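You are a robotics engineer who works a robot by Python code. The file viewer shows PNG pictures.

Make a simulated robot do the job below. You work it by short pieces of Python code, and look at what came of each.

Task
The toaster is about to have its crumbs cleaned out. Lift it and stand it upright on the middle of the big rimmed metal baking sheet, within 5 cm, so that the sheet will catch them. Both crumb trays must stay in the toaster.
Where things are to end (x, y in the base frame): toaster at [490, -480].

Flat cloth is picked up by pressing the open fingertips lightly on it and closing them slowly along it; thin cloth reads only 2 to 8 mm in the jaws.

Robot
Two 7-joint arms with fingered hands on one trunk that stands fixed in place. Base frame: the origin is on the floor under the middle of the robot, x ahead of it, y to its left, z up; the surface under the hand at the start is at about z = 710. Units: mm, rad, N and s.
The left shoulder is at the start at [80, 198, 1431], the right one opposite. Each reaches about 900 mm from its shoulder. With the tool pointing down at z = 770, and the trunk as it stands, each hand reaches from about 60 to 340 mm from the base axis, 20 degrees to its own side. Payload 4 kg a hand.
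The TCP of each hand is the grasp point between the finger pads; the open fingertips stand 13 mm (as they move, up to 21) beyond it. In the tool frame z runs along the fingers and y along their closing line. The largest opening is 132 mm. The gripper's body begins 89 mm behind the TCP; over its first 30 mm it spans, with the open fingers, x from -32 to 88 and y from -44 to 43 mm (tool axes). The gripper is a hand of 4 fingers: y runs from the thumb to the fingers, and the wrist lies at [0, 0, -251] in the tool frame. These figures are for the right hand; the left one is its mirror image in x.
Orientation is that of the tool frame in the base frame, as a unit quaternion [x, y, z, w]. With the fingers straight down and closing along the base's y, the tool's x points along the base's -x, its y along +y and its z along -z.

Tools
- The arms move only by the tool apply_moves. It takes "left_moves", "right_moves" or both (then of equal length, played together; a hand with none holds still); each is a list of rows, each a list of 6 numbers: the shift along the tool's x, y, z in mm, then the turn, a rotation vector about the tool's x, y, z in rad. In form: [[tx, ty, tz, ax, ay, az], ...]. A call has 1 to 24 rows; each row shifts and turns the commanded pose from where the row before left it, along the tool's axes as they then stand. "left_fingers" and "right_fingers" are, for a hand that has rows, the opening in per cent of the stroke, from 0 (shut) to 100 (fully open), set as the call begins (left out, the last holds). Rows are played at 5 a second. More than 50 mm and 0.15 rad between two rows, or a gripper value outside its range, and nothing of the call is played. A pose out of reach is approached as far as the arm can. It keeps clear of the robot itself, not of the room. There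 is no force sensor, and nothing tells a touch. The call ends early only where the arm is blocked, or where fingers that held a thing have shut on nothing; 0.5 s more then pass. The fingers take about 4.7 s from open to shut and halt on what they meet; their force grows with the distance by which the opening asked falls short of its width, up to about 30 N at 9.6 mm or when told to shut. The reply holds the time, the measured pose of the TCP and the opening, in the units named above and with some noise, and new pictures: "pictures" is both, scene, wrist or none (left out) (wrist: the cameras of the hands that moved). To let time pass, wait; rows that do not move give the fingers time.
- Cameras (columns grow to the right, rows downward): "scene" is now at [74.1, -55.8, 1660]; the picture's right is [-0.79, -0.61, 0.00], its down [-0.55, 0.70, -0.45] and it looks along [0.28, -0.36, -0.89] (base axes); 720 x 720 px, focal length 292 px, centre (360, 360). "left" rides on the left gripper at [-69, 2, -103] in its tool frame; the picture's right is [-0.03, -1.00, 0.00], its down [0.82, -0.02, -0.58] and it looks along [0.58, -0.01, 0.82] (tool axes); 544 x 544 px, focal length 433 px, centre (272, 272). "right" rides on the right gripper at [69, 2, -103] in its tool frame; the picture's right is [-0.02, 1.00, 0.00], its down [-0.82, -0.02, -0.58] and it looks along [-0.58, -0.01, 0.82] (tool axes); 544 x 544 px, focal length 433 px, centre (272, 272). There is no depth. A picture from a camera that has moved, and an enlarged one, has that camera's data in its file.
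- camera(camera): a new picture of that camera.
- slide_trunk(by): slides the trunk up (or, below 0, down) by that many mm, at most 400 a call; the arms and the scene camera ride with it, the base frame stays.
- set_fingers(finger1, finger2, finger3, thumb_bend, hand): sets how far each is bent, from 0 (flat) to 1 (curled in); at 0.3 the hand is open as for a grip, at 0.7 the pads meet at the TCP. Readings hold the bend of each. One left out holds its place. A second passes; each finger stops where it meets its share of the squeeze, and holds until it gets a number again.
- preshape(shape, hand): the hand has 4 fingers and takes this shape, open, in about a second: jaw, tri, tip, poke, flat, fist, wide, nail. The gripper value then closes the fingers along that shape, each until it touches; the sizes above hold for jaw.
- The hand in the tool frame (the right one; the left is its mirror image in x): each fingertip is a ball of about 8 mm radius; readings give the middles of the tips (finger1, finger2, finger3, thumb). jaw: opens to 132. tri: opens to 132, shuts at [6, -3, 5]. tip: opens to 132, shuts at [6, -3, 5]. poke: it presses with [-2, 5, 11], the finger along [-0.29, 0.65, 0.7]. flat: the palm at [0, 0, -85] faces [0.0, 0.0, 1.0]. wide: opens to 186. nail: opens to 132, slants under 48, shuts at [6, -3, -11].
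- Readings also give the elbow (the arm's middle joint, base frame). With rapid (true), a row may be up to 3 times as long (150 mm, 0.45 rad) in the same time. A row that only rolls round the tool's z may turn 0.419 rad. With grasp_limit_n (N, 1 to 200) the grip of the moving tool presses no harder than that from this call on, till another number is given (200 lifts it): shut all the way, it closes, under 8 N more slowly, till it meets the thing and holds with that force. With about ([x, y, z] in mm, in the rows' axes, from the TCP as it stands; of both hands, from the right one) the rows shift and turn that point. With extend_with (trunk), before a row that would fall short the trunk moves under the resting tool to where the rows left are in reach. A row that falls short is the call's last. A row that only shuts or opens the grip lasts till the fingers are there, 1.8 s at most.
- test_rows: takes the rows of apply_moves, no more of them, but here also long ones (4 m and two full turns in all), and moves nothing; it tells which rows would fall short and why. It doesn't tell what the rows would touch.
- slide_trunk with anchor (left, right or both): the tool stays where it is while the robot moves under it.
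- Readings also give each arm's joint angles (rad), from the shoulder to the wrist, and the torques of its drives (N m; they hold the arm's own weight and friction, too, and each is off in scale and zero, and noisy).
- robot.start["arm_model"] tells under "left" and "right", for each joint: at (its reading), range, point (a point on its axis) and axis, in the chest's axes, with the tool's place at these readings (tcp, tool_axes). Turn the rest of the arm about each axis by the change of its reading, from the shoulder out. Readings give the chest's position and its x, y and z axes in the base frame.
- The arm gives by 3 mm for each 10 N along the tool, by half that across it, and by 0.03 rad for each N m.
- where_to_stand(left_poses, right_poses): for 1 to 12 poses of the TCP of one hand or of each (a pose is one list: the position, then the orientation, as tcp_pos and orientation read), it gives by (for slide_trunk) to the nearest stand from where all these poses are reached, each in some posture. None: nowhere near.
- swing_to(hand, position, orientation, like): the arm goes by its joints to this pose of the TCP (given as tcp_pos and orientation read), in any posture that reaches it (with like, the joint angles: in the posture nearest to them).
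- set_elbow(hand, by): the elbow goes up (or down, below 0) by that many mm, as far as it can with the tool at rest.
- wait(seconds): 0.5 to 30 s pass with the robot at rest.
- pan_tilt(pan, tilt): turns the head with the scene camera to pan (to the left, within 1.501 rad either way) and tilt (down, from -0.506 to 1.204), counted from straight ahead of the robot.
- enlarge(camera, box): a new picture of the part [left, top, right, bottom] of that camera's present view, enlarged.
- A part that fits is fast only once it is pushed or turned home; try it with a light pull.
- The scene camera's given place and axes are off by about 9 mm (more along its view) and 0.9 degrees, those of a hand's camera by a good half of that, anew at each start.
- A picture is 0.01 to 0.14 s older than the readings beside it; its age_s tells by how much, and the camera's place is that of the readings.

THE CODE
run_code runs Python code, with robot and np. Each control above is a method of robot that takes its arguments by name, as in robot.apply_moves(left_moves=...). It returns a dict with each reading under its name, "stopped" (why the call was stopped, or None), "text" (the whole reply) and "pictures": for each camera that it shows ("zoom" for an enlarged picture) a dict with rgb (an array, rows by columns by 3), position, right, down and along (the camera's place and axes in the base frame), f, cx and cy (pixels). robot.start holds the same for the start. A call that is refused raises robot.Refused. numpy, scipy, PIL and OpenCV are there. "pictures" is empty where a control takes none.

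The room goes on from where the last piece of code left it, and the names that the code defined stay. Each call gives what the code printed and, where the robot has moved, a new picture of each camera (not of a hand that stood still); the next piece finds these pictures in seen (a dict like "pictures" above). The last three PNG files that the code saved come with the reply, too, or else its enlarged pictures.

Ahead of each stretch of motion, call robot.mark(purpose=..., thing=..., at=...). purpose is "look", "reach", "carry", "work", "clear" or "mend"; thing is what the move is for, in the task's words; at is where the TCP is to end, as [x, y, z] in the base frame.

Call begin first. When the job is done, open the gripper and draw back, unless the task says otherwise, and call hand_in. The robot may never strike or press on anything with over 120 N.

Request:
begin()

```text
The code runs in /workdir/runs/start0.
clock: 0.0
left_tcp_pos: [384.6, -57.0, 904.8]
left_orientation: [0.0, 1.0, 0.0, -0.001]
left_opening: 132.0
left_shape: jaw
left_bend: [0.3, 0.3, 0.3, 0.3]
left_fingertips: [[-18.3, 73.1, 5.4], [18.2, 73.4, 4.9], [17.9, -73.8, 5.2], [-19.0, -73.4, 4.7]]
left_joint angles: [-0.696, 0.072, 0.201, 1.566, 2.283, 2.327, -1.733]
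left_joint torques: [0.31, 10.1, 9.54, 6.76, -0.11, -0.02, 0.01]
left_elbow: [151.2, 138.1, 1110.3]
right_tcp_pos: [300.9, -347.1, 981.5]
right_orientation: [0.0, 1.0, 0.0, 0.0]
right_opening: 132.0
right_shape: jaw
right_bend: [0.3, 0.3, 0.3, 0.3]
right_fingertips: [[17.8, 73.8, 4.9], [-17.9, 74.6, 4.2], [-17.6, -73.7, 4.6], [18.2, -74.1, 5.9]]
right_joint angles: [0.593, -0.737, 1.016, 1.663, 2.135, 2.529, -0.03]
right_joint torques: [0.07, 3.11, 6.27, 7.28, 0.05, -0.03, 0.05]
right_elbow: [54.2, -180.1, 1155.4]
trunk travel left (down, up): [-840.0, 0.0]
chest position: [1.6, -0.2, 1430.2]
chest axes: [[1.0, 0.0002, -0.0011], [-0.0002, 1.0, 0.0008], [0.0011, -0.0008, 1.0]]
head pan, tilt: [-0.911, 1.101]
at 0 s; pictures: scene, right, left
```

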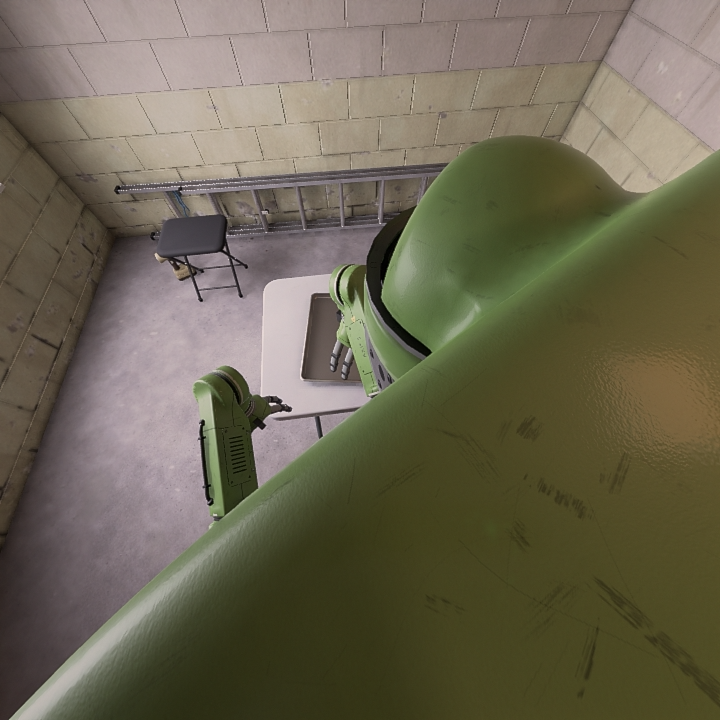

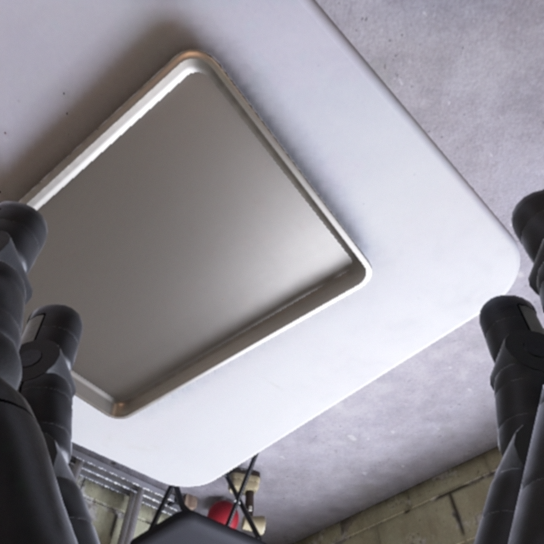

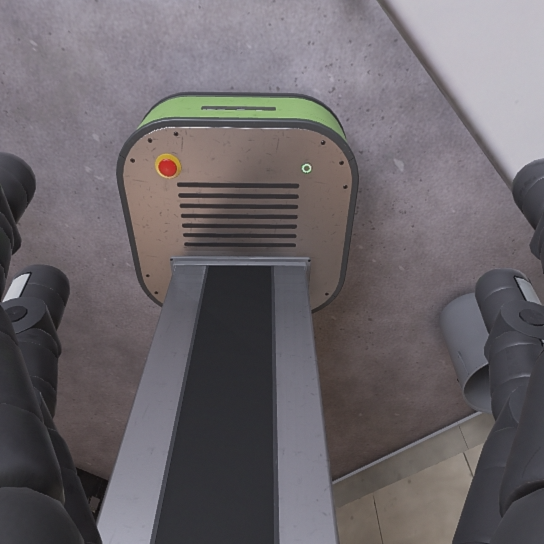

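```python
import json
s=robot.start
for k,v in s.items():
    if k=='pictures':
        for c,p in v.items(): print(c,{a:(b if a!='rgb' else b.shape) for a,b in p.items()})
    elif k!='text': print(k,v)
r=robot.enlarge(camera='scene',box=[230,230,450,450])
```

```text
stopped None
clock 0.0
left_tcp_pos [384.6, -57.0, 904.8]
left_orientation [0.0, 1.0, 0.0, -0.001]
left_opening 132.0
left_shape jaw
left_bend [0.3, 0.3, 0.3, 0.3]
left_fingertips [[-18.3, 73.1, 5.4], [18.2, 73.4, 4.9], [17.9, -73.8, 5.2], [-19.0, -73.4, 4.7]]
left_joint angles [-0.696, 0.072, 0.201, 1.566, 2.283, 2.327, -1.733]
left_joint torques [0.31, 10.1, 9.54, 6.76, -0.11, -0.02, 0.01]
left_elbow [151.2, 138.1, 1110.3]
right_tcp_pos [300.9, -347.1, 981.5]
right_orientation [0.0, 1.0, 0.0, 0.0]
right_opening 132.0
right_shape jaw
right_bend [0.3, 0.3, 0.3, 0.3]
right_fingertips [[17.8, 73.8, 4.9], [-17.9, 74.6, 4.2], [-17.6, -73.7, 4.6], [18.2, -74.1, 5.9]]
right_joint angles [0.593, -0.737, 1.016, 1.663, 2.135, 2.529, -0.03]
right_joint torques [0.07, 3.11, 6.27, 7.28, 0.05, -0.03, 0.05]
right_elbow [54.2, -180.1, 1155.4]
trunk travel left (down, up) [-840.0, 0.0]
chest position [1.6, -0.2, 1430.2]
chest axes [[1.0, 0.0002, -0.0011], [-0.0002, 1.0, 0.0008], [0.0011, -0.0008, 1.0]]
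head pan, tilt [-0.911, 1.101]
scene {'position': array([  74.1,  -55.8, 1660. ]), 'right': array([-7.900e-01, -6.132e-01,  4.000e-04]), 'down': array([-0.5471,  0.7046, -0.452 ]), 'along': array([ 0.2769, -0.3572, -0.892 ]), 'f': 291.8, 'cx': 360.0, 'cy': 360.0, 'age_s': 0.042, 'rgb': (720, 720, 3)}
right {'position': array([ 232.2, -345.5, 1082.8]), 'right': array([2.450e-02, 9.997e-01, 1.000e-04]), 'down': array([ 0.817 , -0.0201,  0.5764]), 'along': array([ 0.5762, -0.0141, -0.8171]), 'f': 432.6, 'cx': 272.0, 'cy': 272.0, 'age_s': 0.051, 'rgb': (544, 544, 3)}
left {'position': array([ 453.6,  -55.5, 1008. ]), 'right': array([ 0.0251, -0.9997, -0.0027]), 'down': array([-0.8159, -0.0221,  0.5778]), 'along': array([-0.5777, -0.0124, -0.8162]), 'f': 432.6, 'cx': 272.0, 'cy': 272.0, 'age_s': 0.025, 'rgb': (544, 544, 3)}
arm_model {'left': {'at': [-0.69586, 0.07121, 0.20019, 1.56626, 2.28341, 2.32565, -1.73294], 'range': [[-1.8675, 1.8675], [-1.15192, 2.16421], [-0.45379, 1.65806], [0.03491, 2.56563], [-2.86234, 2.86234], [-2.86234, 2.86234], [-3.00197, 3.00197]], 'point': [[78.3, 198.8, 100.1], [78.4, 198.7, 0.1], [87.8, 190.9, -167.4], [149.1, 139.7, -319.5], [228.7, 73.2, -328.3], [382.2, -55.1, -273.3], [382.3, -55.1, -343.3]], 'axis': [[-0.0011, 0.0008, 1.0], [-0.6411, -0.7675, -0.0001], [-0.6411, -0.7675, -0.0001], [-0.6411, -0.7675, -0.0001], [-0.74, 0.6182, -0.265], [-0.1405, 0.855, 0.4992], [-0.0012, 0.0009, 1.0]], 'slides': [False, False, False, False, False, False, False], 'tcp': [382.5, -55.3, -524.7], 'tool_axes': [[-1.0, -0.0001, -0.0012], [-0.0001, 1.0, -0.0009], [0.0012, -0.0009, -1.0]]}, 'right': {'at': [0.59411, -0.7367, 1.01648, 1.66278, 2.13471, 2.52881, -0.03019], 'range': [[-1.8675, 1.8675], [-1.15192, 2.16421], [-0.45379, 1.65806], [0.03491, 2.56563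], [-2.86234, 2.86234], [-2.86234, 2.86234], [-3.00197, 3.00197]], 'point': [[78.3, -196.2, 100.4], [78.4, -196.3, 0.4], [-15.0, -133.3, -124.2], [52.3, -178.7, -275.5], [138.6, -237.0, -273.5], [298.7, -345.1, -197.9], [298.7, -345.2, -267.9]], 'axis': [[0.0011, -0.0008, -1.0], [-0.5597, -0.8287, 0.0001], [-0.5597, -0.8287, 0.0001], [-0.5597, -0.8287, 0.0001], [0.7717, -0.5212, 0.3645], [0.8661, -0.0265, -0.4992], [0.001, -0.0008, -1.0]], 'slides': [False, False, False, False, False, False, False], 'tcp': [298.9, -345.3, -449.2], 'tool_axes': [[-1.0, -0.0001, -0.001], [-0.0001, 1.0, -0.0008], [0.001, -0.0008, -1.0]]}}
at 0 s; pictures: 002_zoom.png
```

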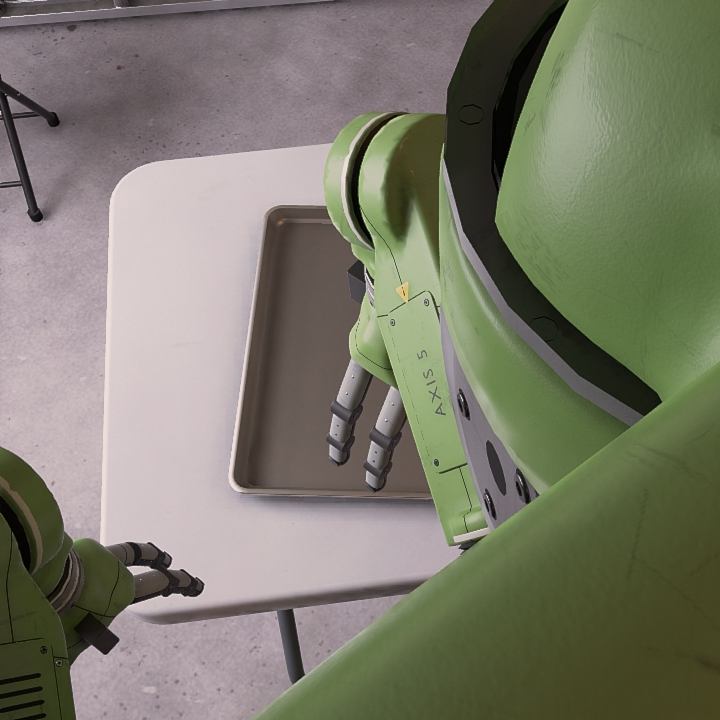

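```python
from scipy.spatial.transform import Rotation as R
from PIL import Image, ImageDraw
def ray(p,u,v):
    d=np.array(p['along'])+np.array(p['right'])*(u-p['cx'])/p['f']+np.array(p['down'])*(v-p['cy'])/p['f']
    return np.array(p['position']),d/np.linalg.norm(d)
def onz(p,u,v,z):
    o,d=ray(p,u,v); return o+d*(z-o[2])/d[2]
def proj(p,X):
    d=np.array(X,float)-p['position']; w=d@p['along']
    return np.array([p['cx']+p['f']*(d@p['right'])/w,p['cy']+p['f']*(d@p['down'])/w])
def tri(obs):
    A=np.zeros((3,3));b=np.zeros(3)
    for p,u,v in obs:
        o,d=ray(p,u,v);M=np.eye(3)-np.outer(d,d);A+=M;b+=M@o
    X=np.linalg.solve(A,b)
    return X,[np.round(proj(p,X)-[u,v],1) for p,u,v in obs]
np.set_printoptions(precision=3,suppress=True,linewidth=150)
S0=s['pictures']['scene'];R0=s['pictures']['right'];L0=s['pictures']['left']
Z0=r['pictures']['zoom']
for uv in [(191,45),(378,273),(118,421)]: print('sheet R',onz(R0,*uv,735))
for uv in [(264,205),(226,494)]: print('sheet S',onz(Z0,*uv,735))
for uv in [(110,165),(100,625),(420,575),(320,145)]: print('table S',onz(Z0,*uv,710))
print(tri([(R0,378,273),(Z0,226,494)]),tri([(R0,118,421),(Z0,264,205)]))
robot.mark(purpose='look',thing='toaster',at=s['right_tcp_pos'])
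r=robot.pan_tilt(pan=-1.45,tilt=0.6)
print(r['text'])
print({a:b for a,b in r['pictures']['scene'].items() if a!='rgb'})
```

```text
sheet R [ 276.594 -404.753  735.   ]
sheet R [ 481.233 -247.092  735.   ]
sheet R [ 709.465 -557.407  735.   ]
sheet S [ 704.442 -544.513  735.   ]
sheet S [ 476.993 -234.478  735.   ]
table S [ 923.065 -484.331  710.   ]
table S [489.957 -56.806 710.   ]
table S [ 267.319 -295.955  710.   ]
table S [ 730.755 -676.871  710.   ]
(array([ 489.264, -240.435,  716.897]), [array([ 2. , -3.9]), array([-1.5, -4. ])]) (array([ 703.871, -549.595,  737.237]), [array([ 4.5, -1.2]), array([ 2.8, -3.6])])
clock: 1.4
left_tcp_pos: [384.7, -57.2, 904.9]
left_orientation: [0.0, 1.0, 0.001, -0.001]
left_opening: 132.0
left_shape: jaw
left_bend: [0.3, 0.3, 0.3, 0.3]
left_fingertips: [[-18.3, 73.1, 5.4], [18.2, 73.4, 4.9], [17.9, -73.8, 5.2], [-19.0, -73.4, 4.7]]
left_joint angles: [-0.696, 0.072, 0.201, 1.564, 2.281, 2.328, -1.735]
left_joint torques: [0.25, 9.63, 9.84, 6.64, -0.12, -0.06, 0.01]
left_elbow: [150.1, 136.6, 1110.8]
right_tcp_pos: [301.4, -347.1, 981.7]
right_orientation: [0.0, 1.0, 0.001, 0.0]
right_opening: 132.0
right_shape: jaw
right_bend: [0.3, 0.3, 0.3, 0.3]
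right_fingertips: [[17.8, 73.8, 4.9], [-17.9, 74.6, 4.2], [-17.6, -73.7, 4.6], [18.2, -74.1, 5.9]]
right_joint angles: [0.593, -0.735, 1.019, 1.658, 2.133, 2.532, -0.031]
right_joint torques: [0.1, 3.1, 6.22, 7.29, 0.03, -0.02, 0.06]
right_elbow: [54.2, -180.1, 1155.4]
trunk travel left (down, up): [-840.0, 0.0]
chest position: [1.7, -0.2, 1430.2]
chest axes: [[1.0, 0.0, -0.0012], [0.0, 1.0, 0.0008], [0.0012, -0.0008, 1.0]]
head pan, tilt: [-1.45, 0.6]
{'position': array([  43.9,  -99.6, 1702.8]), 'right': array([-0.993, -0.12 ,  0.001]), 'down': array([-0.069,  0.562, -0.824]), 'along': array([ 0.098, -0.818, -0.566]), 'f': 291.8, 'cx': 360.0, 'cy': 360.0, 'age_s': 0.039}
at 1 s; pictures: scene
```

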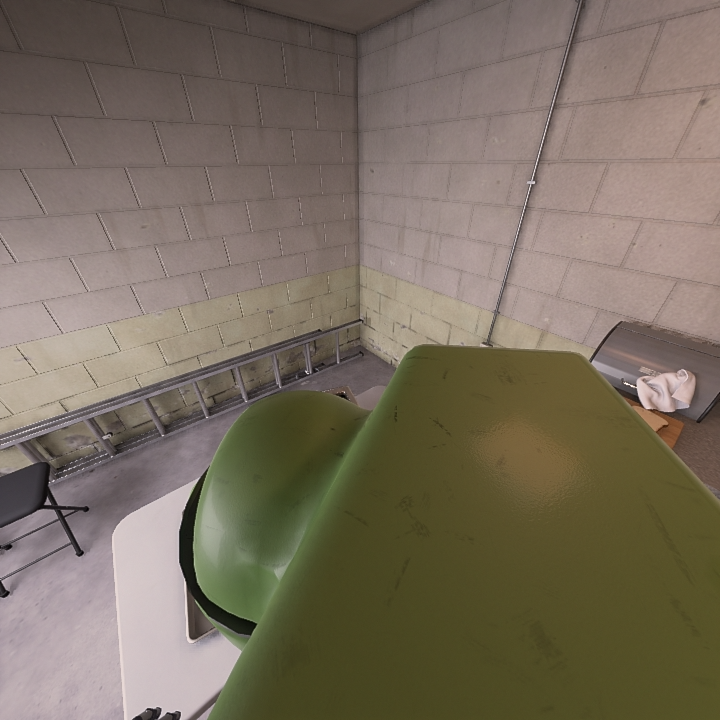

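```python
S1=seen['scene']
r=robot.enlarge(camera='scene',box=[290,340,410,460]); Z1=r['pictures']['zoom']
for uv in [(325,390),(350,388),(383,386),(400,360),(580,355),(620,390),(720,495)]: print(uv,onz(S1,*uv,710),onz(S1,*uv,900))
r=robot.enlarge(camera='right',box=[0,0,272,272])
```

```text
(325, 390) [  364.453 -1237.525   710.   ] [  303.106 -1019.751   900.   ]
(350, 388) [  237.174 -1269.37    710.   ] [  200.186 -1045.501   900.   ]
(383, 386) [   65.361 -1306.941   710.   ] [   61.254 -1075.883   900.   ]
(400, 360) [  -22.561 -1563.804   710.   ] [   -9.842 -1283.588   900.   ]
(580, 355) [-1125.199 -1753.561   710.   ] [ -901.46  -1437.029   900.   ]
(620, 390) [-1168.095 -1424.469   710.   ] [ -936.146 -1170.918   900.   ]
(720, 495) [-1171.572  -840.571   710.   ] [-938.958 -698.766  900.   ]
at 1 s; pictures: 005_zoom.png, 006_zoom.png
```

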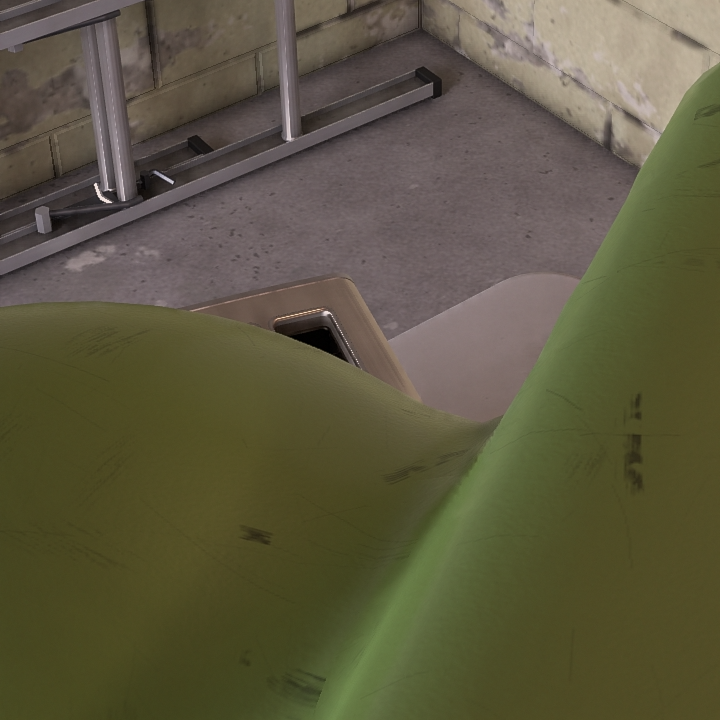

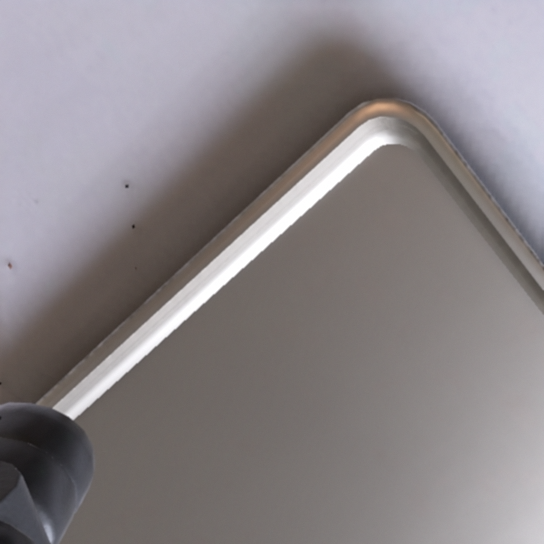

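```python
from scipy.optimize import least_squares
from scipy.spatial.transform import Slerp
AM=s['arm_model']
def fk(q,hand='right',chestz=1430.2,full=False):
    m=AM[hand];Rm=np.eye(3);t=np.zeros(3);pts=[]
    for i in range(7):
        p=np.array(m['point'][i]);a=np.array(m['axis'][i]);a=a/np.linalg.norm(a)
        pts.append(Rm@p+t)
        Ri=R.from_rotvec(a*(q[i]-m['at'][i])).as_matrix()
        t=Rm@(p-Ri@p)+t;Rm=Rm@Ri
    C=np.array(s['chest axes']).T;c=np.array([1.6,-0.2,chestz])
    P=C@(Rm@np.array(m['tcp'])+t)+c;O=C@Rm@np.array(m['tool_axes']).T
    if full: return P,O,[C@p+c for p in pts]
    return P,O
def ik(P,O,q0,hand='right',chestz=1430.2):
    rg=np.array(AM[hand]['range']);q0=np.clip(q0,rg[:,0]+1e-3,rg[:,1]-1e-3)
    def f(q):
        p,o=fk(q,hand,chestz)
        return np.r_[p-P,300*R.from_matrix(o@O.T).as_rotvec(),0.5*(q-q0)]
    z=least_squares(f,q0,bounds=(rg[:,0],rg[:,1]))
    return z.x,np.linalg.norm(z.fun[:6])
print(fk(s['right_joint angles']))
DOWN=R.from_quat([0,1,0,0]).as_matrix()
def Rz(d): return R.from_euler('z',d,degrees=True).as_matrix()
def poses_to_rows(P0,O0,poses):
    rows=[]
    for P,O in poses:
        rows.append([float(x) for x in np.r_[O0.T@(P-P0),R.from_matrix(O0.T@O).as_rotvec()]]);P0,O0=P,O
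    return rows
def line(P0,O0,P1,O1,step=40,rot=0.12,n=None,ease=False):
    P1=np.array(P1,float);rv=R.from_matrix(O1@O0.T).as_rotvec()
    if n is None: n=max(1,int(np.ceil(max(np.linalg.norm(P1-P0)/step,np.linalg.norm(rv)/rot))))
    ts=np.arange(1,n+1)/n
    if ease: ts=0.5*ts+0.5*(0.5-0.5*np.cos(np.pi*ts))
    return [(P0+(P1-P0)*t,R.from_rotvec(rv*t).as_matrix()@O0) for t in ts]
cP=np.array([301.1,-347.1,981.6]);cO=DOWN.copy()
P1=np.array([270,-590,1120.]);O1=Rz(-98)@DOWN
ps=line(cP,cO,P1,O1,n=16,ease=True)
q=np.array(s['right_joint angles'])
for P,O in ps[::3]:
    q,e=ik(P,O,q);print(q,round(e,1))
print(robot.test_rows(right_moves=poses_to_rows(cP,cO,ps))['text'])
```

```text
(array([ 300.069, -344.598,  980.199]), array([[-1.   , -0.001, -0.   ],
       [-0.001,  1.   ,  0.001],
       [ 0.   ,  0.001, -1.   ]]))
[ 0.627 -0.725  1.044  1.638  2.11   2.56  -0.026] 0.0
[ 0.747 -0.682  1.14   1.546  2.016  2.673  0.038] 0.0
[ 0.882 -0.591  1.269  1.371  1.889  2.815  0.155] 0.0
[ 0.997 -0.459  1.414  1.106  1.845  2.862  0.403] 0.0
[ 1.077 -0.278  1.473  0.866  1.845  2.862  0.675] 0.0
[ 1.121 -0.125  1.46   0.726  1.845  2.862  0.863] 0.0
every row is in reach
right fingertips at the last pose, as now bent (base frame): [[345.0, -582.0, 1114.0], [340.0, -617.0, 1114.0], [193.0, -597.0, 1114.0], [198.0, -561.0, 1114.0]]
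at 1 s; pictures: scene
```

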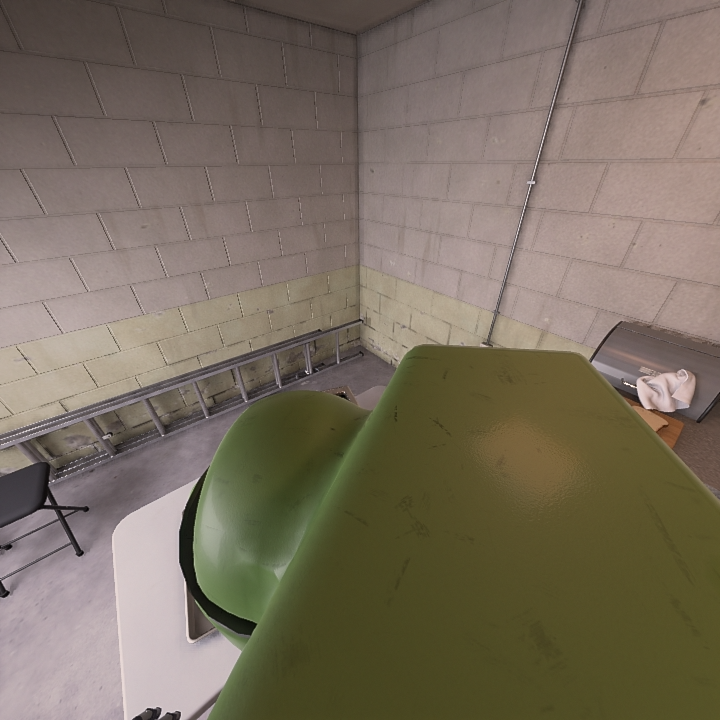

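```python
def Ry(d): return R.from_euler('y',d,degrees=True).as_matrix()
def Rx(d): return R.from_euler('x',d,degrees=True).as_matrix()
def brief(r):
    for k in ['clock','stopped','right_tcp_pos','right_orientation','right_opening','right_bend','right_fingertips','right_joint angles','right_joint torques','right_elbow','left_tcp_pos','chest position']:
        print(k,r.get(k))
LOG=[]
def go(ps,**kw):
    global cP,cO
    r=robot.apply_moves(right_moves=poses_to_rows(cP,cO,ps),**kw)
    if r['stopped']: print('STOPPED',r['text'])
    cP,cO=ps[-1][0].copy(),ps[-1][1].copy()
    brief(r);LOG.append(r)
    print('err',np.array(r['right_tcp_pos'])-cP,R.from_matrix(R.from_quat(r['right_orientation']).as_matrix()@cO.T).as_rotvec())
    return r
P1=np.array([275,-570,1110.]);O1=Rz(-98)@Ry(-8)@DOWN
ps=line(cP,cO,P1,O1,n=16,ease=True)
print(O1)
robot.mark(purpose='reach',thing='toaster',at=list(P1))
r=go(ps)
```

```text
[[ 0.138  0.99  -0.019]
 [ 0.981 -0.139 -0.138]
 [-0.139  0.    -0.99 ]]
clock 5.7
stopped None
right_tcp_pos [273.8, -567.3, 1110.3]
right_orientation [0.752, 0.655, -0.054, 0.046]
right_opening 132.0
right_bend [0.3, 0.3, 0.3, 0.3]
right_fingertips [[17.8, 73.8, 4.9], [-17.9, 74.6, 4.2], [-17.6, -73.7, 4.6], [18.2, -74.1, 5.9]]
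right_joint angles [1.035, -0.335, 1.422, 1.042, 1.885, 2.71, 1.038]
right_joint torques [0.06, 8.78, 8.17, 6.57, -0.05, -0.06, 0.01]
right_elbow [136.2, -290.8, 1226.8]
left_tcp_pos [384.5, -57.3, 904.9]
chest position [1.5, -1.5, 1433.1]
err [-1.2  2.7  0.3] [-0.002  0.002  0.002]
at 6 s; pictures: scene, right
```

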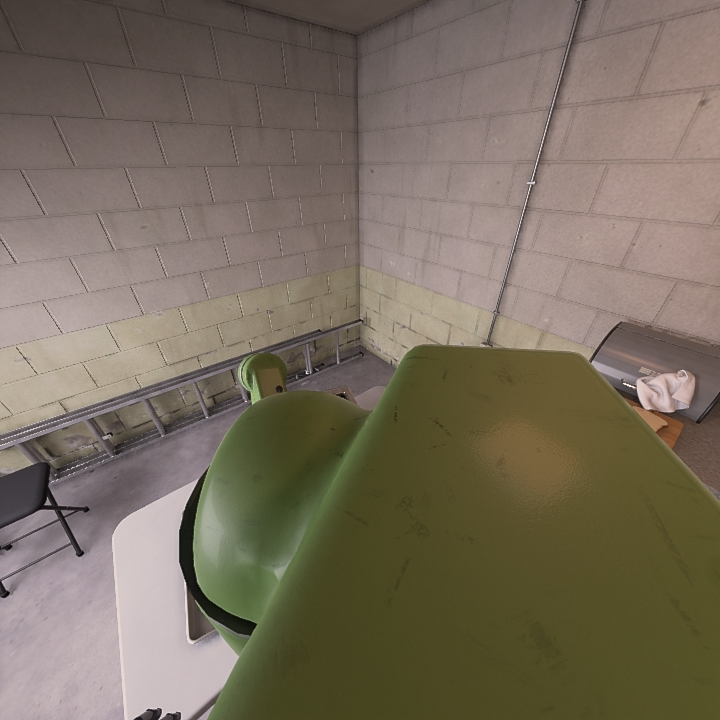

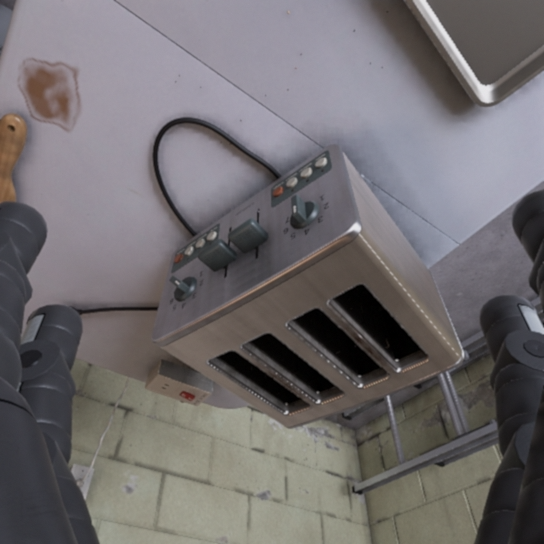

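```python
R1=seen['right'];S2=seen['scene']
Z2=robot.enlarge(camera='right',box=[130,100,480,450])['pictures']['zoom']
Z3=robot.enlarge(camera='right',box=[40,240,240,440])['pictures']['zoom']
Z4=robot.enlarge(camera='right',box=[140,100,370,330])['pictures']['zoom']
def save(p,name,rot=True,sc=2):
    a=p['rgb'] if isinstance(p,dict) else p
    im=Image.fromarray(np.array(a,np.uint8))
    if rot: im=im.rotate(180)
    im.resize((im.width*sc,im.height*sc),Image.LANCZOS).save(name)
save(Z2,'a.png',False);save(Z3,'b.png');save(Z4,'c.png')
```

```text
at 6 s; pictures: a.png, b.png, c.png
```

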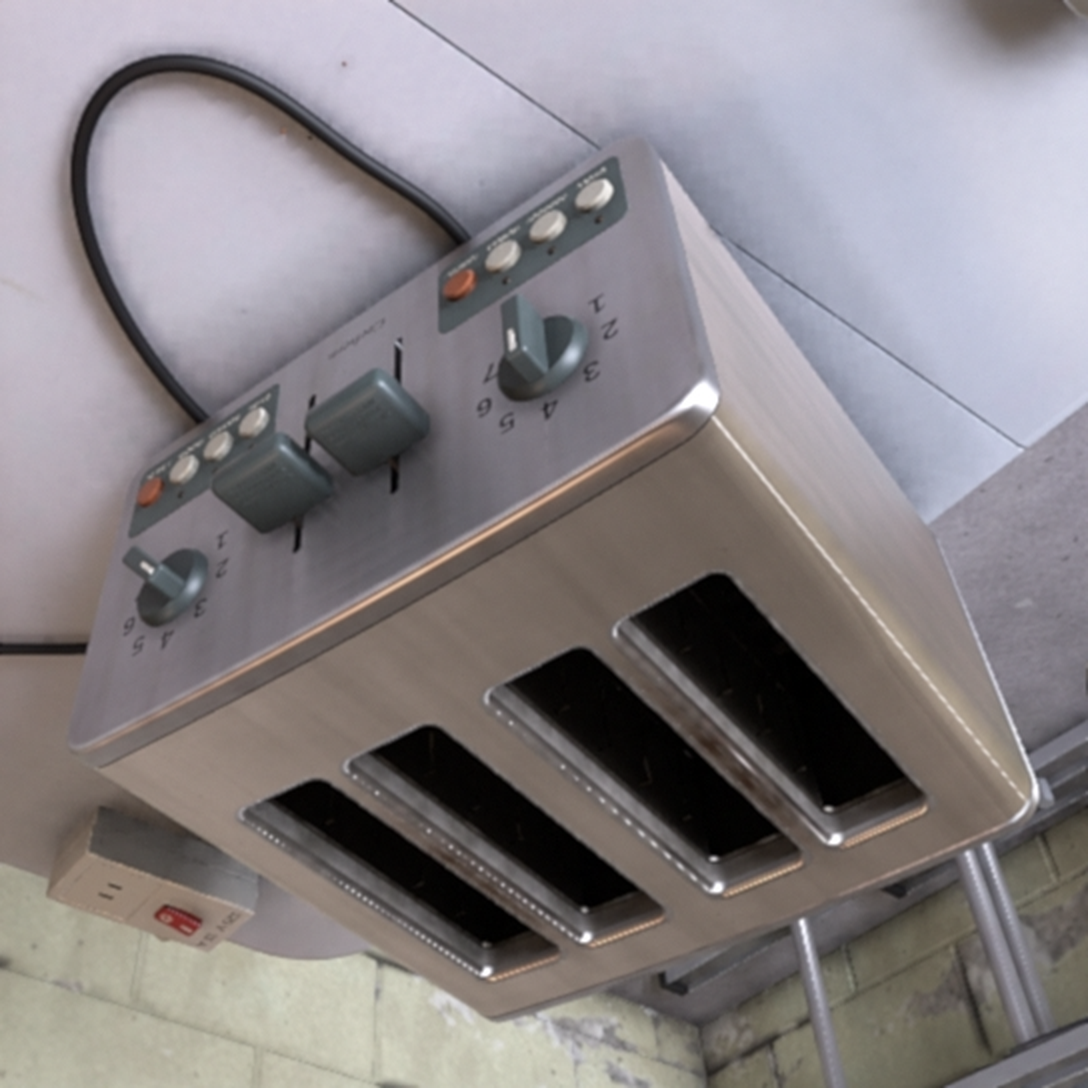

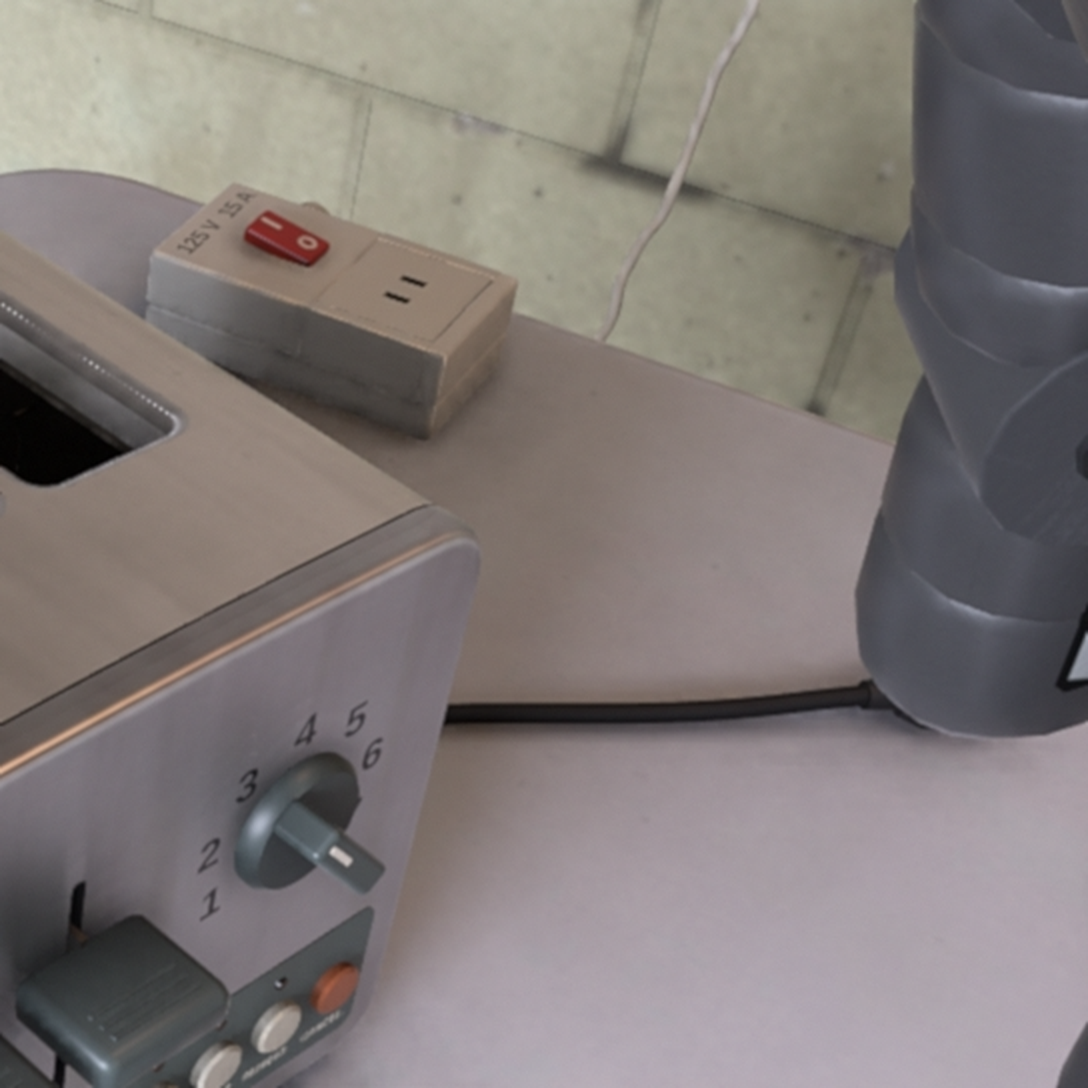

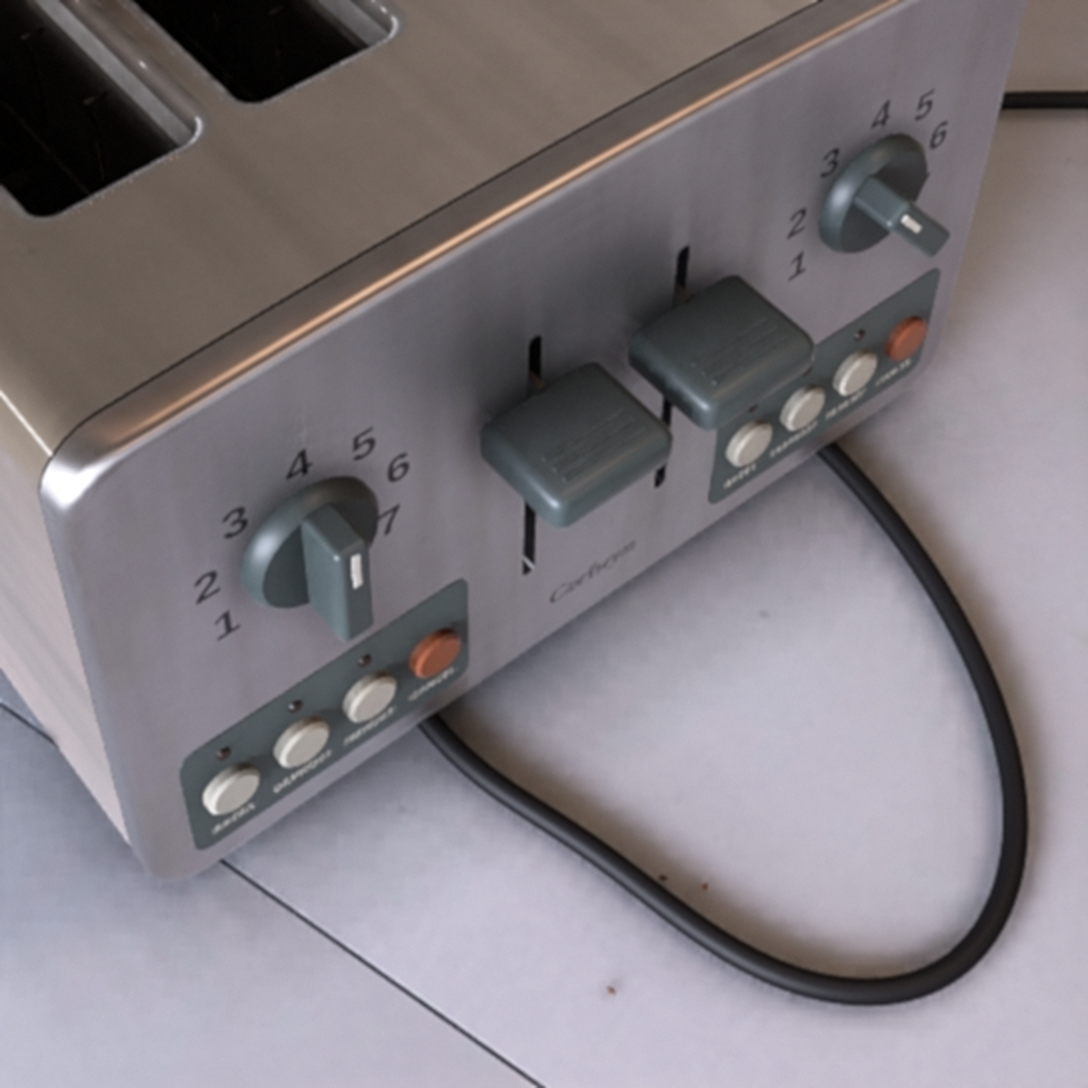

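```python
for zb in (715,725):
  B=onz(Z2,642/2,135/2,zb);print('bottom FL',B, 'bottom FR',onz(Z2,130/2,470/2,zb))
  o,d=ray(Z2,718/2,402/2);t=((B-o)[:2]@d[:2])/(d[:2]@d[:2]);print('top FL',o+d*t)
print(tri([(Z1,330,311),(Z2,487/2,981/2)]))
pts={'FL':(718,402),'FR':(68,752),'BR':(492,1025),'BL':(1042,808),
's1 FL':(724,568),'s1 FR':(610,630),'s1 BR':(834,849),'s1 BL':(933,812),
's2 FL':(584,643),'s2 FR':(481,696),'s2 BR':(718,896),'s2 BL':(806,862),
's3 FL':(432,722),'s3 FR':(341,767),'s3 BR':(587,945),'s3 BL':(668,918),
's4 FL':(320,776),'s4 FR':(236,815),'s4 BR':(487,981),'s4 BL':(560,958)}
for z in (885,905):
  print(z)
  for k,(u,v) in pts.items():
    X=onz(Z2,u/2,v/2,z);print(k,X,(Rz(-37).T.T@X)[:2])
for uv in [(280,177),(190,120),(156,155),(194,235),(157,308),(80,311),(10,120),(0,200),(487,107),(460,245),(544,182),(14,0),(0,60),(165,362),(215,385),(230,407)]: print(uv,onz(R1,*uv,712))
```

```text
bottom FL [ 326.277 -741.858  715.   ] bottom FR [  74.684 -873.939  715.   ]
top FL [ 329.661 -741.296  885.938]
bottom FL [ 325.476 -736.606  725.   ] bottom FR [  79.036 -865.982  725.   ]
top FL [ 328.792 -736.056  892.437]
(array([  218.151, -1005.709,   916.558]), [array([-5. , -6.4]), array([-4.8, -4.8])])
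885
FL [ 329.787 -742.053  885.   ] [-183.199 -791.1  ]
FR [  79.906 -871.316  885.   ] [-460.556 -743.952]
BR [  210.086 -1116.425   885.   ] [ -504.099 -1018.049]
BL [ 454.228 -972.07   885.   ] [ -222.243 -1049.691]
s1 FL [ 330.159 -812.757  885.   ] [-225.453 -847.791]
s1 FR [ 290.267 -836.936  885.   ] [-271.863 -843.094]
s1 BR [ 372.285 -987.733  885.   ] [ -297.113 -1012.886]
s1 BL [ 410.958 -967.503  885.   ] [ -254.052 -1020.003]
s2 FL [ 280.702 -842.169  885.   ] [-282.651 -841.517]
s2 FR [ 240.777 -864.788  885.   ] [-328.15  -835.554]
s2 BR [  323.539 -1016.152   885.   ] [ -353.146 -1006.246]
s2 BL [ 360.923 -995.645  885.   ] [ -310.948 -1012.366]
s3 FL [ 220.519 -876.681  885.   ] [-351.485 -832.86 ]
s3 FR [ 181.021 -898.072  885.   ] [-395.903 -826.174]
s3 BR [  263.432 -1047.768   885.   ] [-420.177 -995.322]
s3 BL [  301.12  -1030.648   885.   ] [ -379.774 -1004.331]
s4 FL [ 171.686 -902.36   885.   ] [-405.94 -823.98]
s4 FR [ 132.348 -922.183  885.   ] [-449.286 -816.137]
s4 BR [  213.737 -1072.681   885.   ] [-474.858 -985.312]
s4 BL [  250.055 -1057.276   885.   ] [-436.581 -994.865]
905
FL [ 327.111 -725.926  905.   ] [-175.631 -776.611]
FR [  92.931 -847.068  905.   ] [-435.56  -732.425]
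BR [  214.931 -1076.775   905.   ] [-476.368 -989.3  ]
BL [ 443.733 -941.491  905.   ] [ -212.222 -1018.953]
s1 FL [ 327.46  -792.188  905.   ] [-215.23  -829.739]
s1 FR [ 290.075 -814.848  905.   ] [-258.724 -825.338]
s1 BR [ 366.939 -956.17   905.   ] [-282.387 -984.46 ]
s1 BL [ 403.182 -937.211  905.   ] [-242.032 -991.131]
s2 FL [ 281.11  -819.752  905.   ] [-268.834 -823.859]
s2 FR [ 243.694 -840.95   905.   ] [-311.474 -818.271]
s2 BR [ 321.256 -982.803  905.   ] [-334.899 -978.238]
s2 BL [ 356.29  -963.584  905.   ] [-295.353 -983.973]
s3 FL [ 224.709 -852.095  905.   ] [-333.343 -815.746]
s3 FR [ 187.693 -872.143  905.   ] [-374.97  -809.481]
s3 BR [  264.925 -1012.432   905.   ] [-397.718 -968.   ]
s3 BL [ 300.245 -996.388  905.   ] [-359.855 -976.443]
s4 FL [ 178.944 -876.161  905.   ] [-384.376 -807.424]
s4 FR [ 142.078 -894.738  905.   ] [-424.999 -800.074]
s4 BR [  218.353 -1035.78    905.   ] [-448.963 -958.619]
s4 BL [  252.389 -1021.342   905.   ] [-413.092 -967.572]
(280, 177) [ 251.484 -778.179  712.   ]
(190, 120) [ 158.859 -685.596  712.   ]
(156, 155) [ 104.165 -722.027  712.   ]
(194, 235) [ 114.729 -852.04   712.   ]
(157, 308) [   8.361 -993.552  712.   ]
(80, 311) [-123.29  -979.037  712.   ]
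(10, 120) [ -48.691 -651.087  712.   ]
(0, 200) [-125.454 -751.01   712.   ]
(487, 107) [ 500.141 -726.685  712.   ]
(460, 245) [ 496.739 -935.158  712.   ]
(544, 182) [ 591.23  -842.437  712.   ]
(14, 0) [  24.412 -540.386  712.   ]
(0, 60) [ -21.459 -588.709  712.   ]
(165, 362) [  -29.823 -1145.626   712.   ]
(215, 385) [   45.219 -1241.05    712.   ]
(230, 407) [   55.562 -1332.903   712.   ]
at 6 s; pictures: none, as the robot has not moved
```

```python
robot.mark(purpose='look',thing='baking sheet',at=list(cP))
r=robot.pan_tilt(pan=-0.45,tilt=0.7)
S3=r['pictures']['scene'];print({a:b for a,b in S3.items() if a!='rgb'})
print(proj(S3,[490,-480,720]),proj(S3,[330,-741,890]),proj(S3,[450,-970,890]))
```

```text
{'position': array([ 117.4,  -44. , 1695.5]), 'right': array([-0.438, -0.899, -0.001]), 'down': array([-0.581,  0.283, -0.763]), 'along': array([ 0.686, -0.333, -0.647]), 'f': 291.8, 'cx': 360.0, 'cy': 360.0, 'age_s': 0.026}
[424.946 474.255] [533.377 455.19 ] [549.681 403.763]
at 7 s; pictures: scene
```

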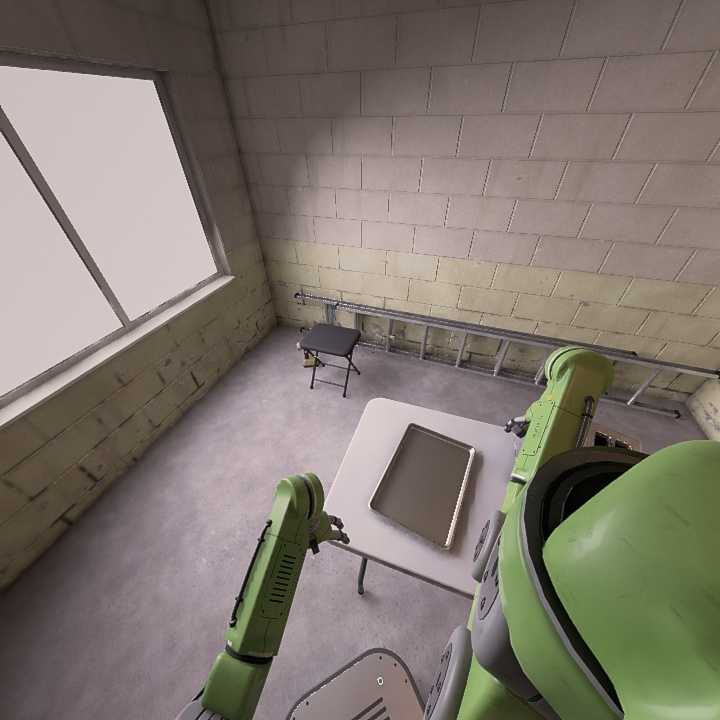

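```python
Z5=robot.enlarge(camera='scene',box=[350,410,500,560])['pictures']['zoom']
Z6=robot.enlarge(camera='scene',box=[550,370,670,490])['pictures']['zoom']
Z7=robot.enlarge(camera='right',box=[394,0,544,150])['pictures']['zoom']
```

```text
at 7 s; pictures: 016_zoom.png, 017_zoom.png, 018_zoom.png
```

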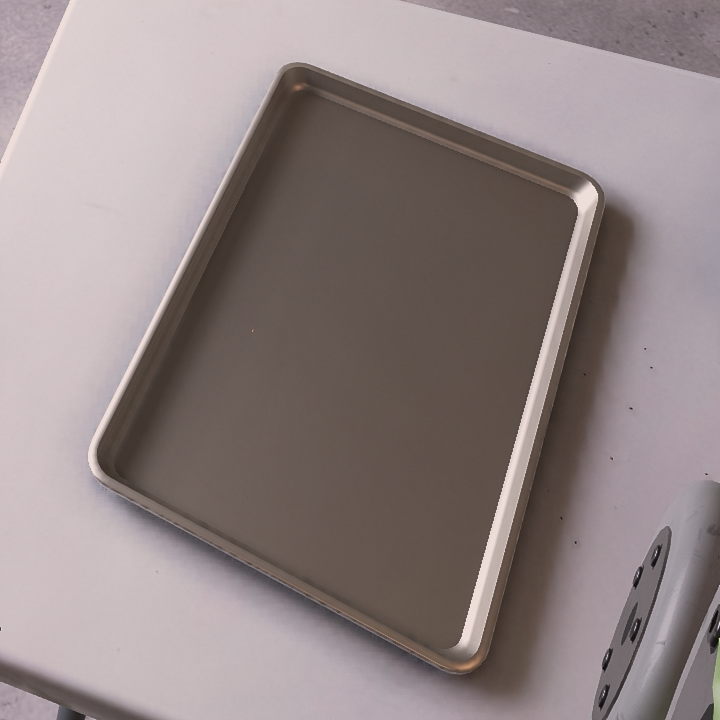

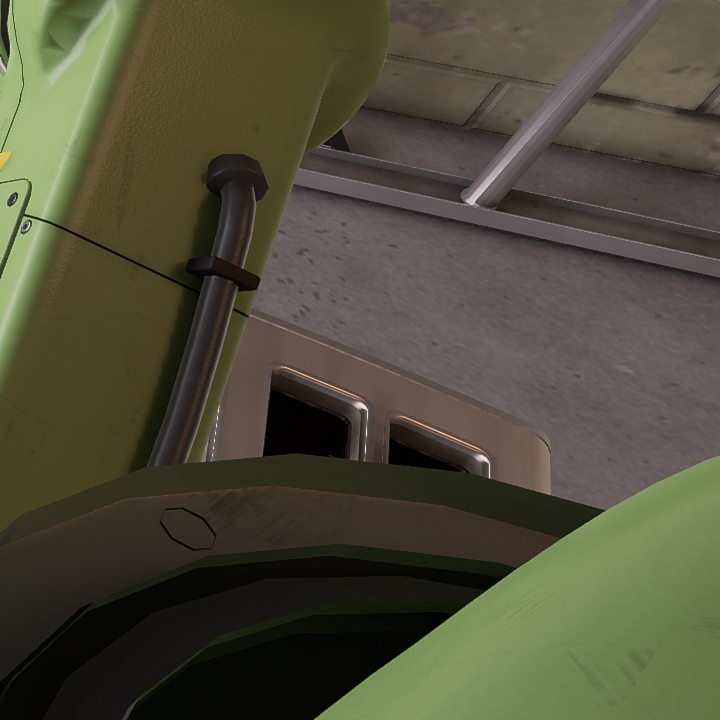

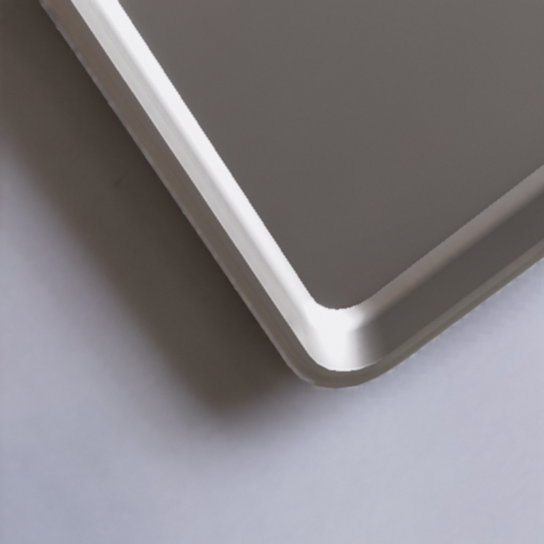

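```python
def sh(X,a=37.0): return (Rz(a).T@(X-np.array([490,-480,0])))[:2]
print('rim outer')
for uv in [(276,76),(91,446),(104,486),(450,671),(489,652),(604,205),(588,173),(310,65)]: print(uv,sh(onz(Z5,*uv,735)))
print('floor')
for uv in [(292,100),(120,460),(125,478),(440,645),(462,636),(577,213),(568,195),(312,93)]: print(uv,sh(onz(Z5,*uv,712)))
print('Z7')
for uv,z in [((40,0),735),((298,372),735),((544,274),735),((380,377),735),((119,0),712),((310,296),712),((360,302),712),((544,166),712)]: print(uv,z,sh(onz(Z7,*uv,z)))
print('R0')
for uv,z in [((20,201),735),((176,55),735),((217,60),735),((370,265),735),((365,287),735),((130,416),735),((37,209),712),((188,75),712),((210,77),712),((352,259),712)]: print(uv,z,sh(onz(R0,*uv,z)))
for z in (885,905,925):
  print(z,[onz(Z6,*uv,z)[:2] for uv in [(273,360),(370,400),(390,409),(493,452),(552,438)]])
print(tri([(Z6,370,400),(Z2,587/2,945/2)]))
# crumbs seen in both hand pictures
for uv in [(127/2,186/2),(133/2,227/2),(10/2,265/2)]:
    X=onz(R0,*uv,711);print(X,proj(R1,X),proj(Z5,X))
```

```text
rim outer
(276, 76) [ 124.524 -158.632]
(91, 446) [130.751 185.497]
(104, 486) [111.938 204.864]
(450, 671) [-118.495  206.877]
(489, 652) [-136.907  186.18 ]
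(604, 205) [-142.565 -158.439]
(588, 173) [-126.119 -181.833]
(310, 65) [ 102.878 -182.392]
floor
(292, 100) [ 107.807 -158.841]
(120, 460) [113.013 175.678]
(125, 478) [105.026 184.906]
(440, 645) [-111.275  186.937]
(462, 636) [-122.196  175.771]
(577, 213) [-127.553 -159.035]
(568, 195) [-118.014 -172.139]
(312, 93) [  95.103 -173.328]
Z7
(40, 0) 735 [-147.087  -36.546]
(298, 372) 735 [-149.485 -173.363]
(544, 274) 735 [ -86.678 -198.426]
(380, 377) 735 [-133.285 -192.569]
(119, 0) 712 [-131.463  -59.535]
(310, 296) 712 [-134.546 -168.862]
(360, 302) 712 [-124.93  -181.542]
(544, 166) 712 [ -70.   -183.95]
R0
(20, 201) 735 [-130.773  -16.356]
(176, 55) 735 [-127.269  175.402]
(217, 60) 735 [-106.32   196.509]
(370, 265) 735 [120.018 190.057]
(365, 287) 735 [140.103 172.172]
(130, 416) 735 [ 131.455 -173.68 ]
(37, 209) 712 [-116.313  -29.511]
(188, 75) 712 [-111.397  166.747]
(210, 77) 712 [-99.467 179.423]
(352, 259) 712 [118.28  174.642]
885 [array([  306.408, -1011.508]), array([  266.64 , -1033.007]), array([  258.351, -1036.832]), array([  218.048, -1058.186]), array([  209.284, -1095.853])]
905 [array([ 301.744, -987.633]), array([  262.957, -1008.603]), array([  254.873, -1012.333]), array([  215.564, -1033.16 ]), array([  207.017, -1069.898])]
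925 [array([ 297.08 , -963.759]), array([ 259.274, -984.198]), array([ 251.394, -987.834]), array([  213.081, -1008.134]), array([  204.75 , -1043.942])]
(array([  263.999, -1009.061,   905.829]), [array([-0.8, -2.8]), array([-1.4, -1.1])])
[ 311.916 -517.236  711.   ] [303.714 -93.034] [562.922 520.604]
[ 328.092 -519.635  711.   ] [322.497 -93.428] [549.065 495.946]
[ 342.521 -577.036  711.   ] [342.548 -19.305] [599.542 438.232]
at 7 s; pictures: none, as the robot has not moved
```

```python
qn=np.array(LOG[-1]['right_joint angles']);ql=np.array(LOG[-1]['left_joint angles'])
def Og(az,tilt,flip=False):
    O=Rz(az)@Ry(-tilt)@DOWN
    return O@Rz(180) if flip else O
print('left anchored')
q=ql
for cz in (1380,1330,1280,1230,1180,1130):
    q,e=ik(np.array([384.6,-57,905]),DOWN,q,'left',cz);print(cz,q,round(e,1))
print('right anchored')
q=qn
for cz in (1380,1330,1280,1230,1180,1130):
    q,e=ik(cP,cO,q,'right',cz);print(cz,q,round(e,1))
G=np.array([270,-895,880.])
for tilt in (20,25,30,35):
  for cz in (1250,1200,1150,1100):
    q,e=ik(G,Og(-61.5,tilt),np.array([1.2,1.0,0.3,0.3,1.9,2.0,0.5]),'right',cz);print(tilt,cz,q,round(e,1))
```

```text
left anchored
1380 [-0.698  0.017  0.388  1.561  2.092  2.582 -1.922] 0.0
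1330 [-0.698 -0.109  0.74   1.415  1.899  2.805 -2.116] 0.0
1280 [-0.698 -0.264  1.182  1.143  1.845  2.862 -2.17 ] 0.0
1230 [-0.698 -0.353  1.549  0.865  1.845  2.862 -2.17 ] 0.0
1180 [-0.698 -0.321  1.658  0.761  1.845  2.862 -2.17 ] 23.8
1130 [-0.698 -0.206  1.658  0.691  1.845  2.862 -2.17 ] 58.4
right anchored
1380 [ 1.038 -0.311  1.658  0.818  1.776  2.831  0.926] 0.0
1330 [ 1.039 -0.219  1.658  0.784  1.74   2.862  0.887] 31.5
1280 [ 1.039 -0.041  1.658  0.636  1.732  2.862  0.88 ] 62.2
1230 [1.042 0.469 1.658 0.035 1.738 2.862 0.889] 79.4
1180 [1.042 0.549 1.658 0.035 1.731 2.862 0.878] 93.5
1130 [1.041 0.632 1.658 0.035 1.721 2.862 0.866] 109.6
20 1250 [ 1.336  1.36  -0.211  0.332  2.862  1.338  0.907] 6.1
20 1200 [ 1.336  1.349 -0.1    0.349  2.8    1.497  0.86 ] 0.0
20 1150 [1.336 1.3   0.046 0.386 2.727 1.671 0.802] 0.0
20 1100 [1.336 1.363 0.07  0.379 2.679 1.778 0.762] 0.0
25 1250 [1.345 1.065 0.078 0.466 2.862 1.408 0.877] 0.0
25 1200 [1.345 1.03  0.195 0.519 2.792 1.578 0.829] 0.0
25 1150 [1.345 1.054 0.257 0.536 2.733 1.713 0.784] 0.0
25 1100 [1.345 1.118 0.288 0.523 2.683 1.822 0.744] 0.0
30 1250 [ 1.353  1.049 -0.205  0.896  2.862  1.468  0.856] 0.7
30 1200 [1.353 0.875 0.29  0.648 2.826 1.56  0.83 ] 0.0
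30 1150 [1.353 0.906 0.347 0.664 2.768 1.693 0.79 ] 0.0
30 1100 [1.353 0.966 0.384 0.651 2.715 1.806 0.751] 0.0
35 1250 [ 1.348  0.951 -0.211  1.069  2.862  1.452  0.878] 9.2
35 1200 [1.362 0.796 0.24  0.843 2.862 1.536 0.835] 0.0
35 1150 [1.362 0.792 0.394 0.776 2.815 1.644 0.806] 0.0
35 1100 [1.362 0.849 0.436 0.767 2.762 1.762 0.769] 0.0
at 7 s; pictures: none, as the robot has not moved
```

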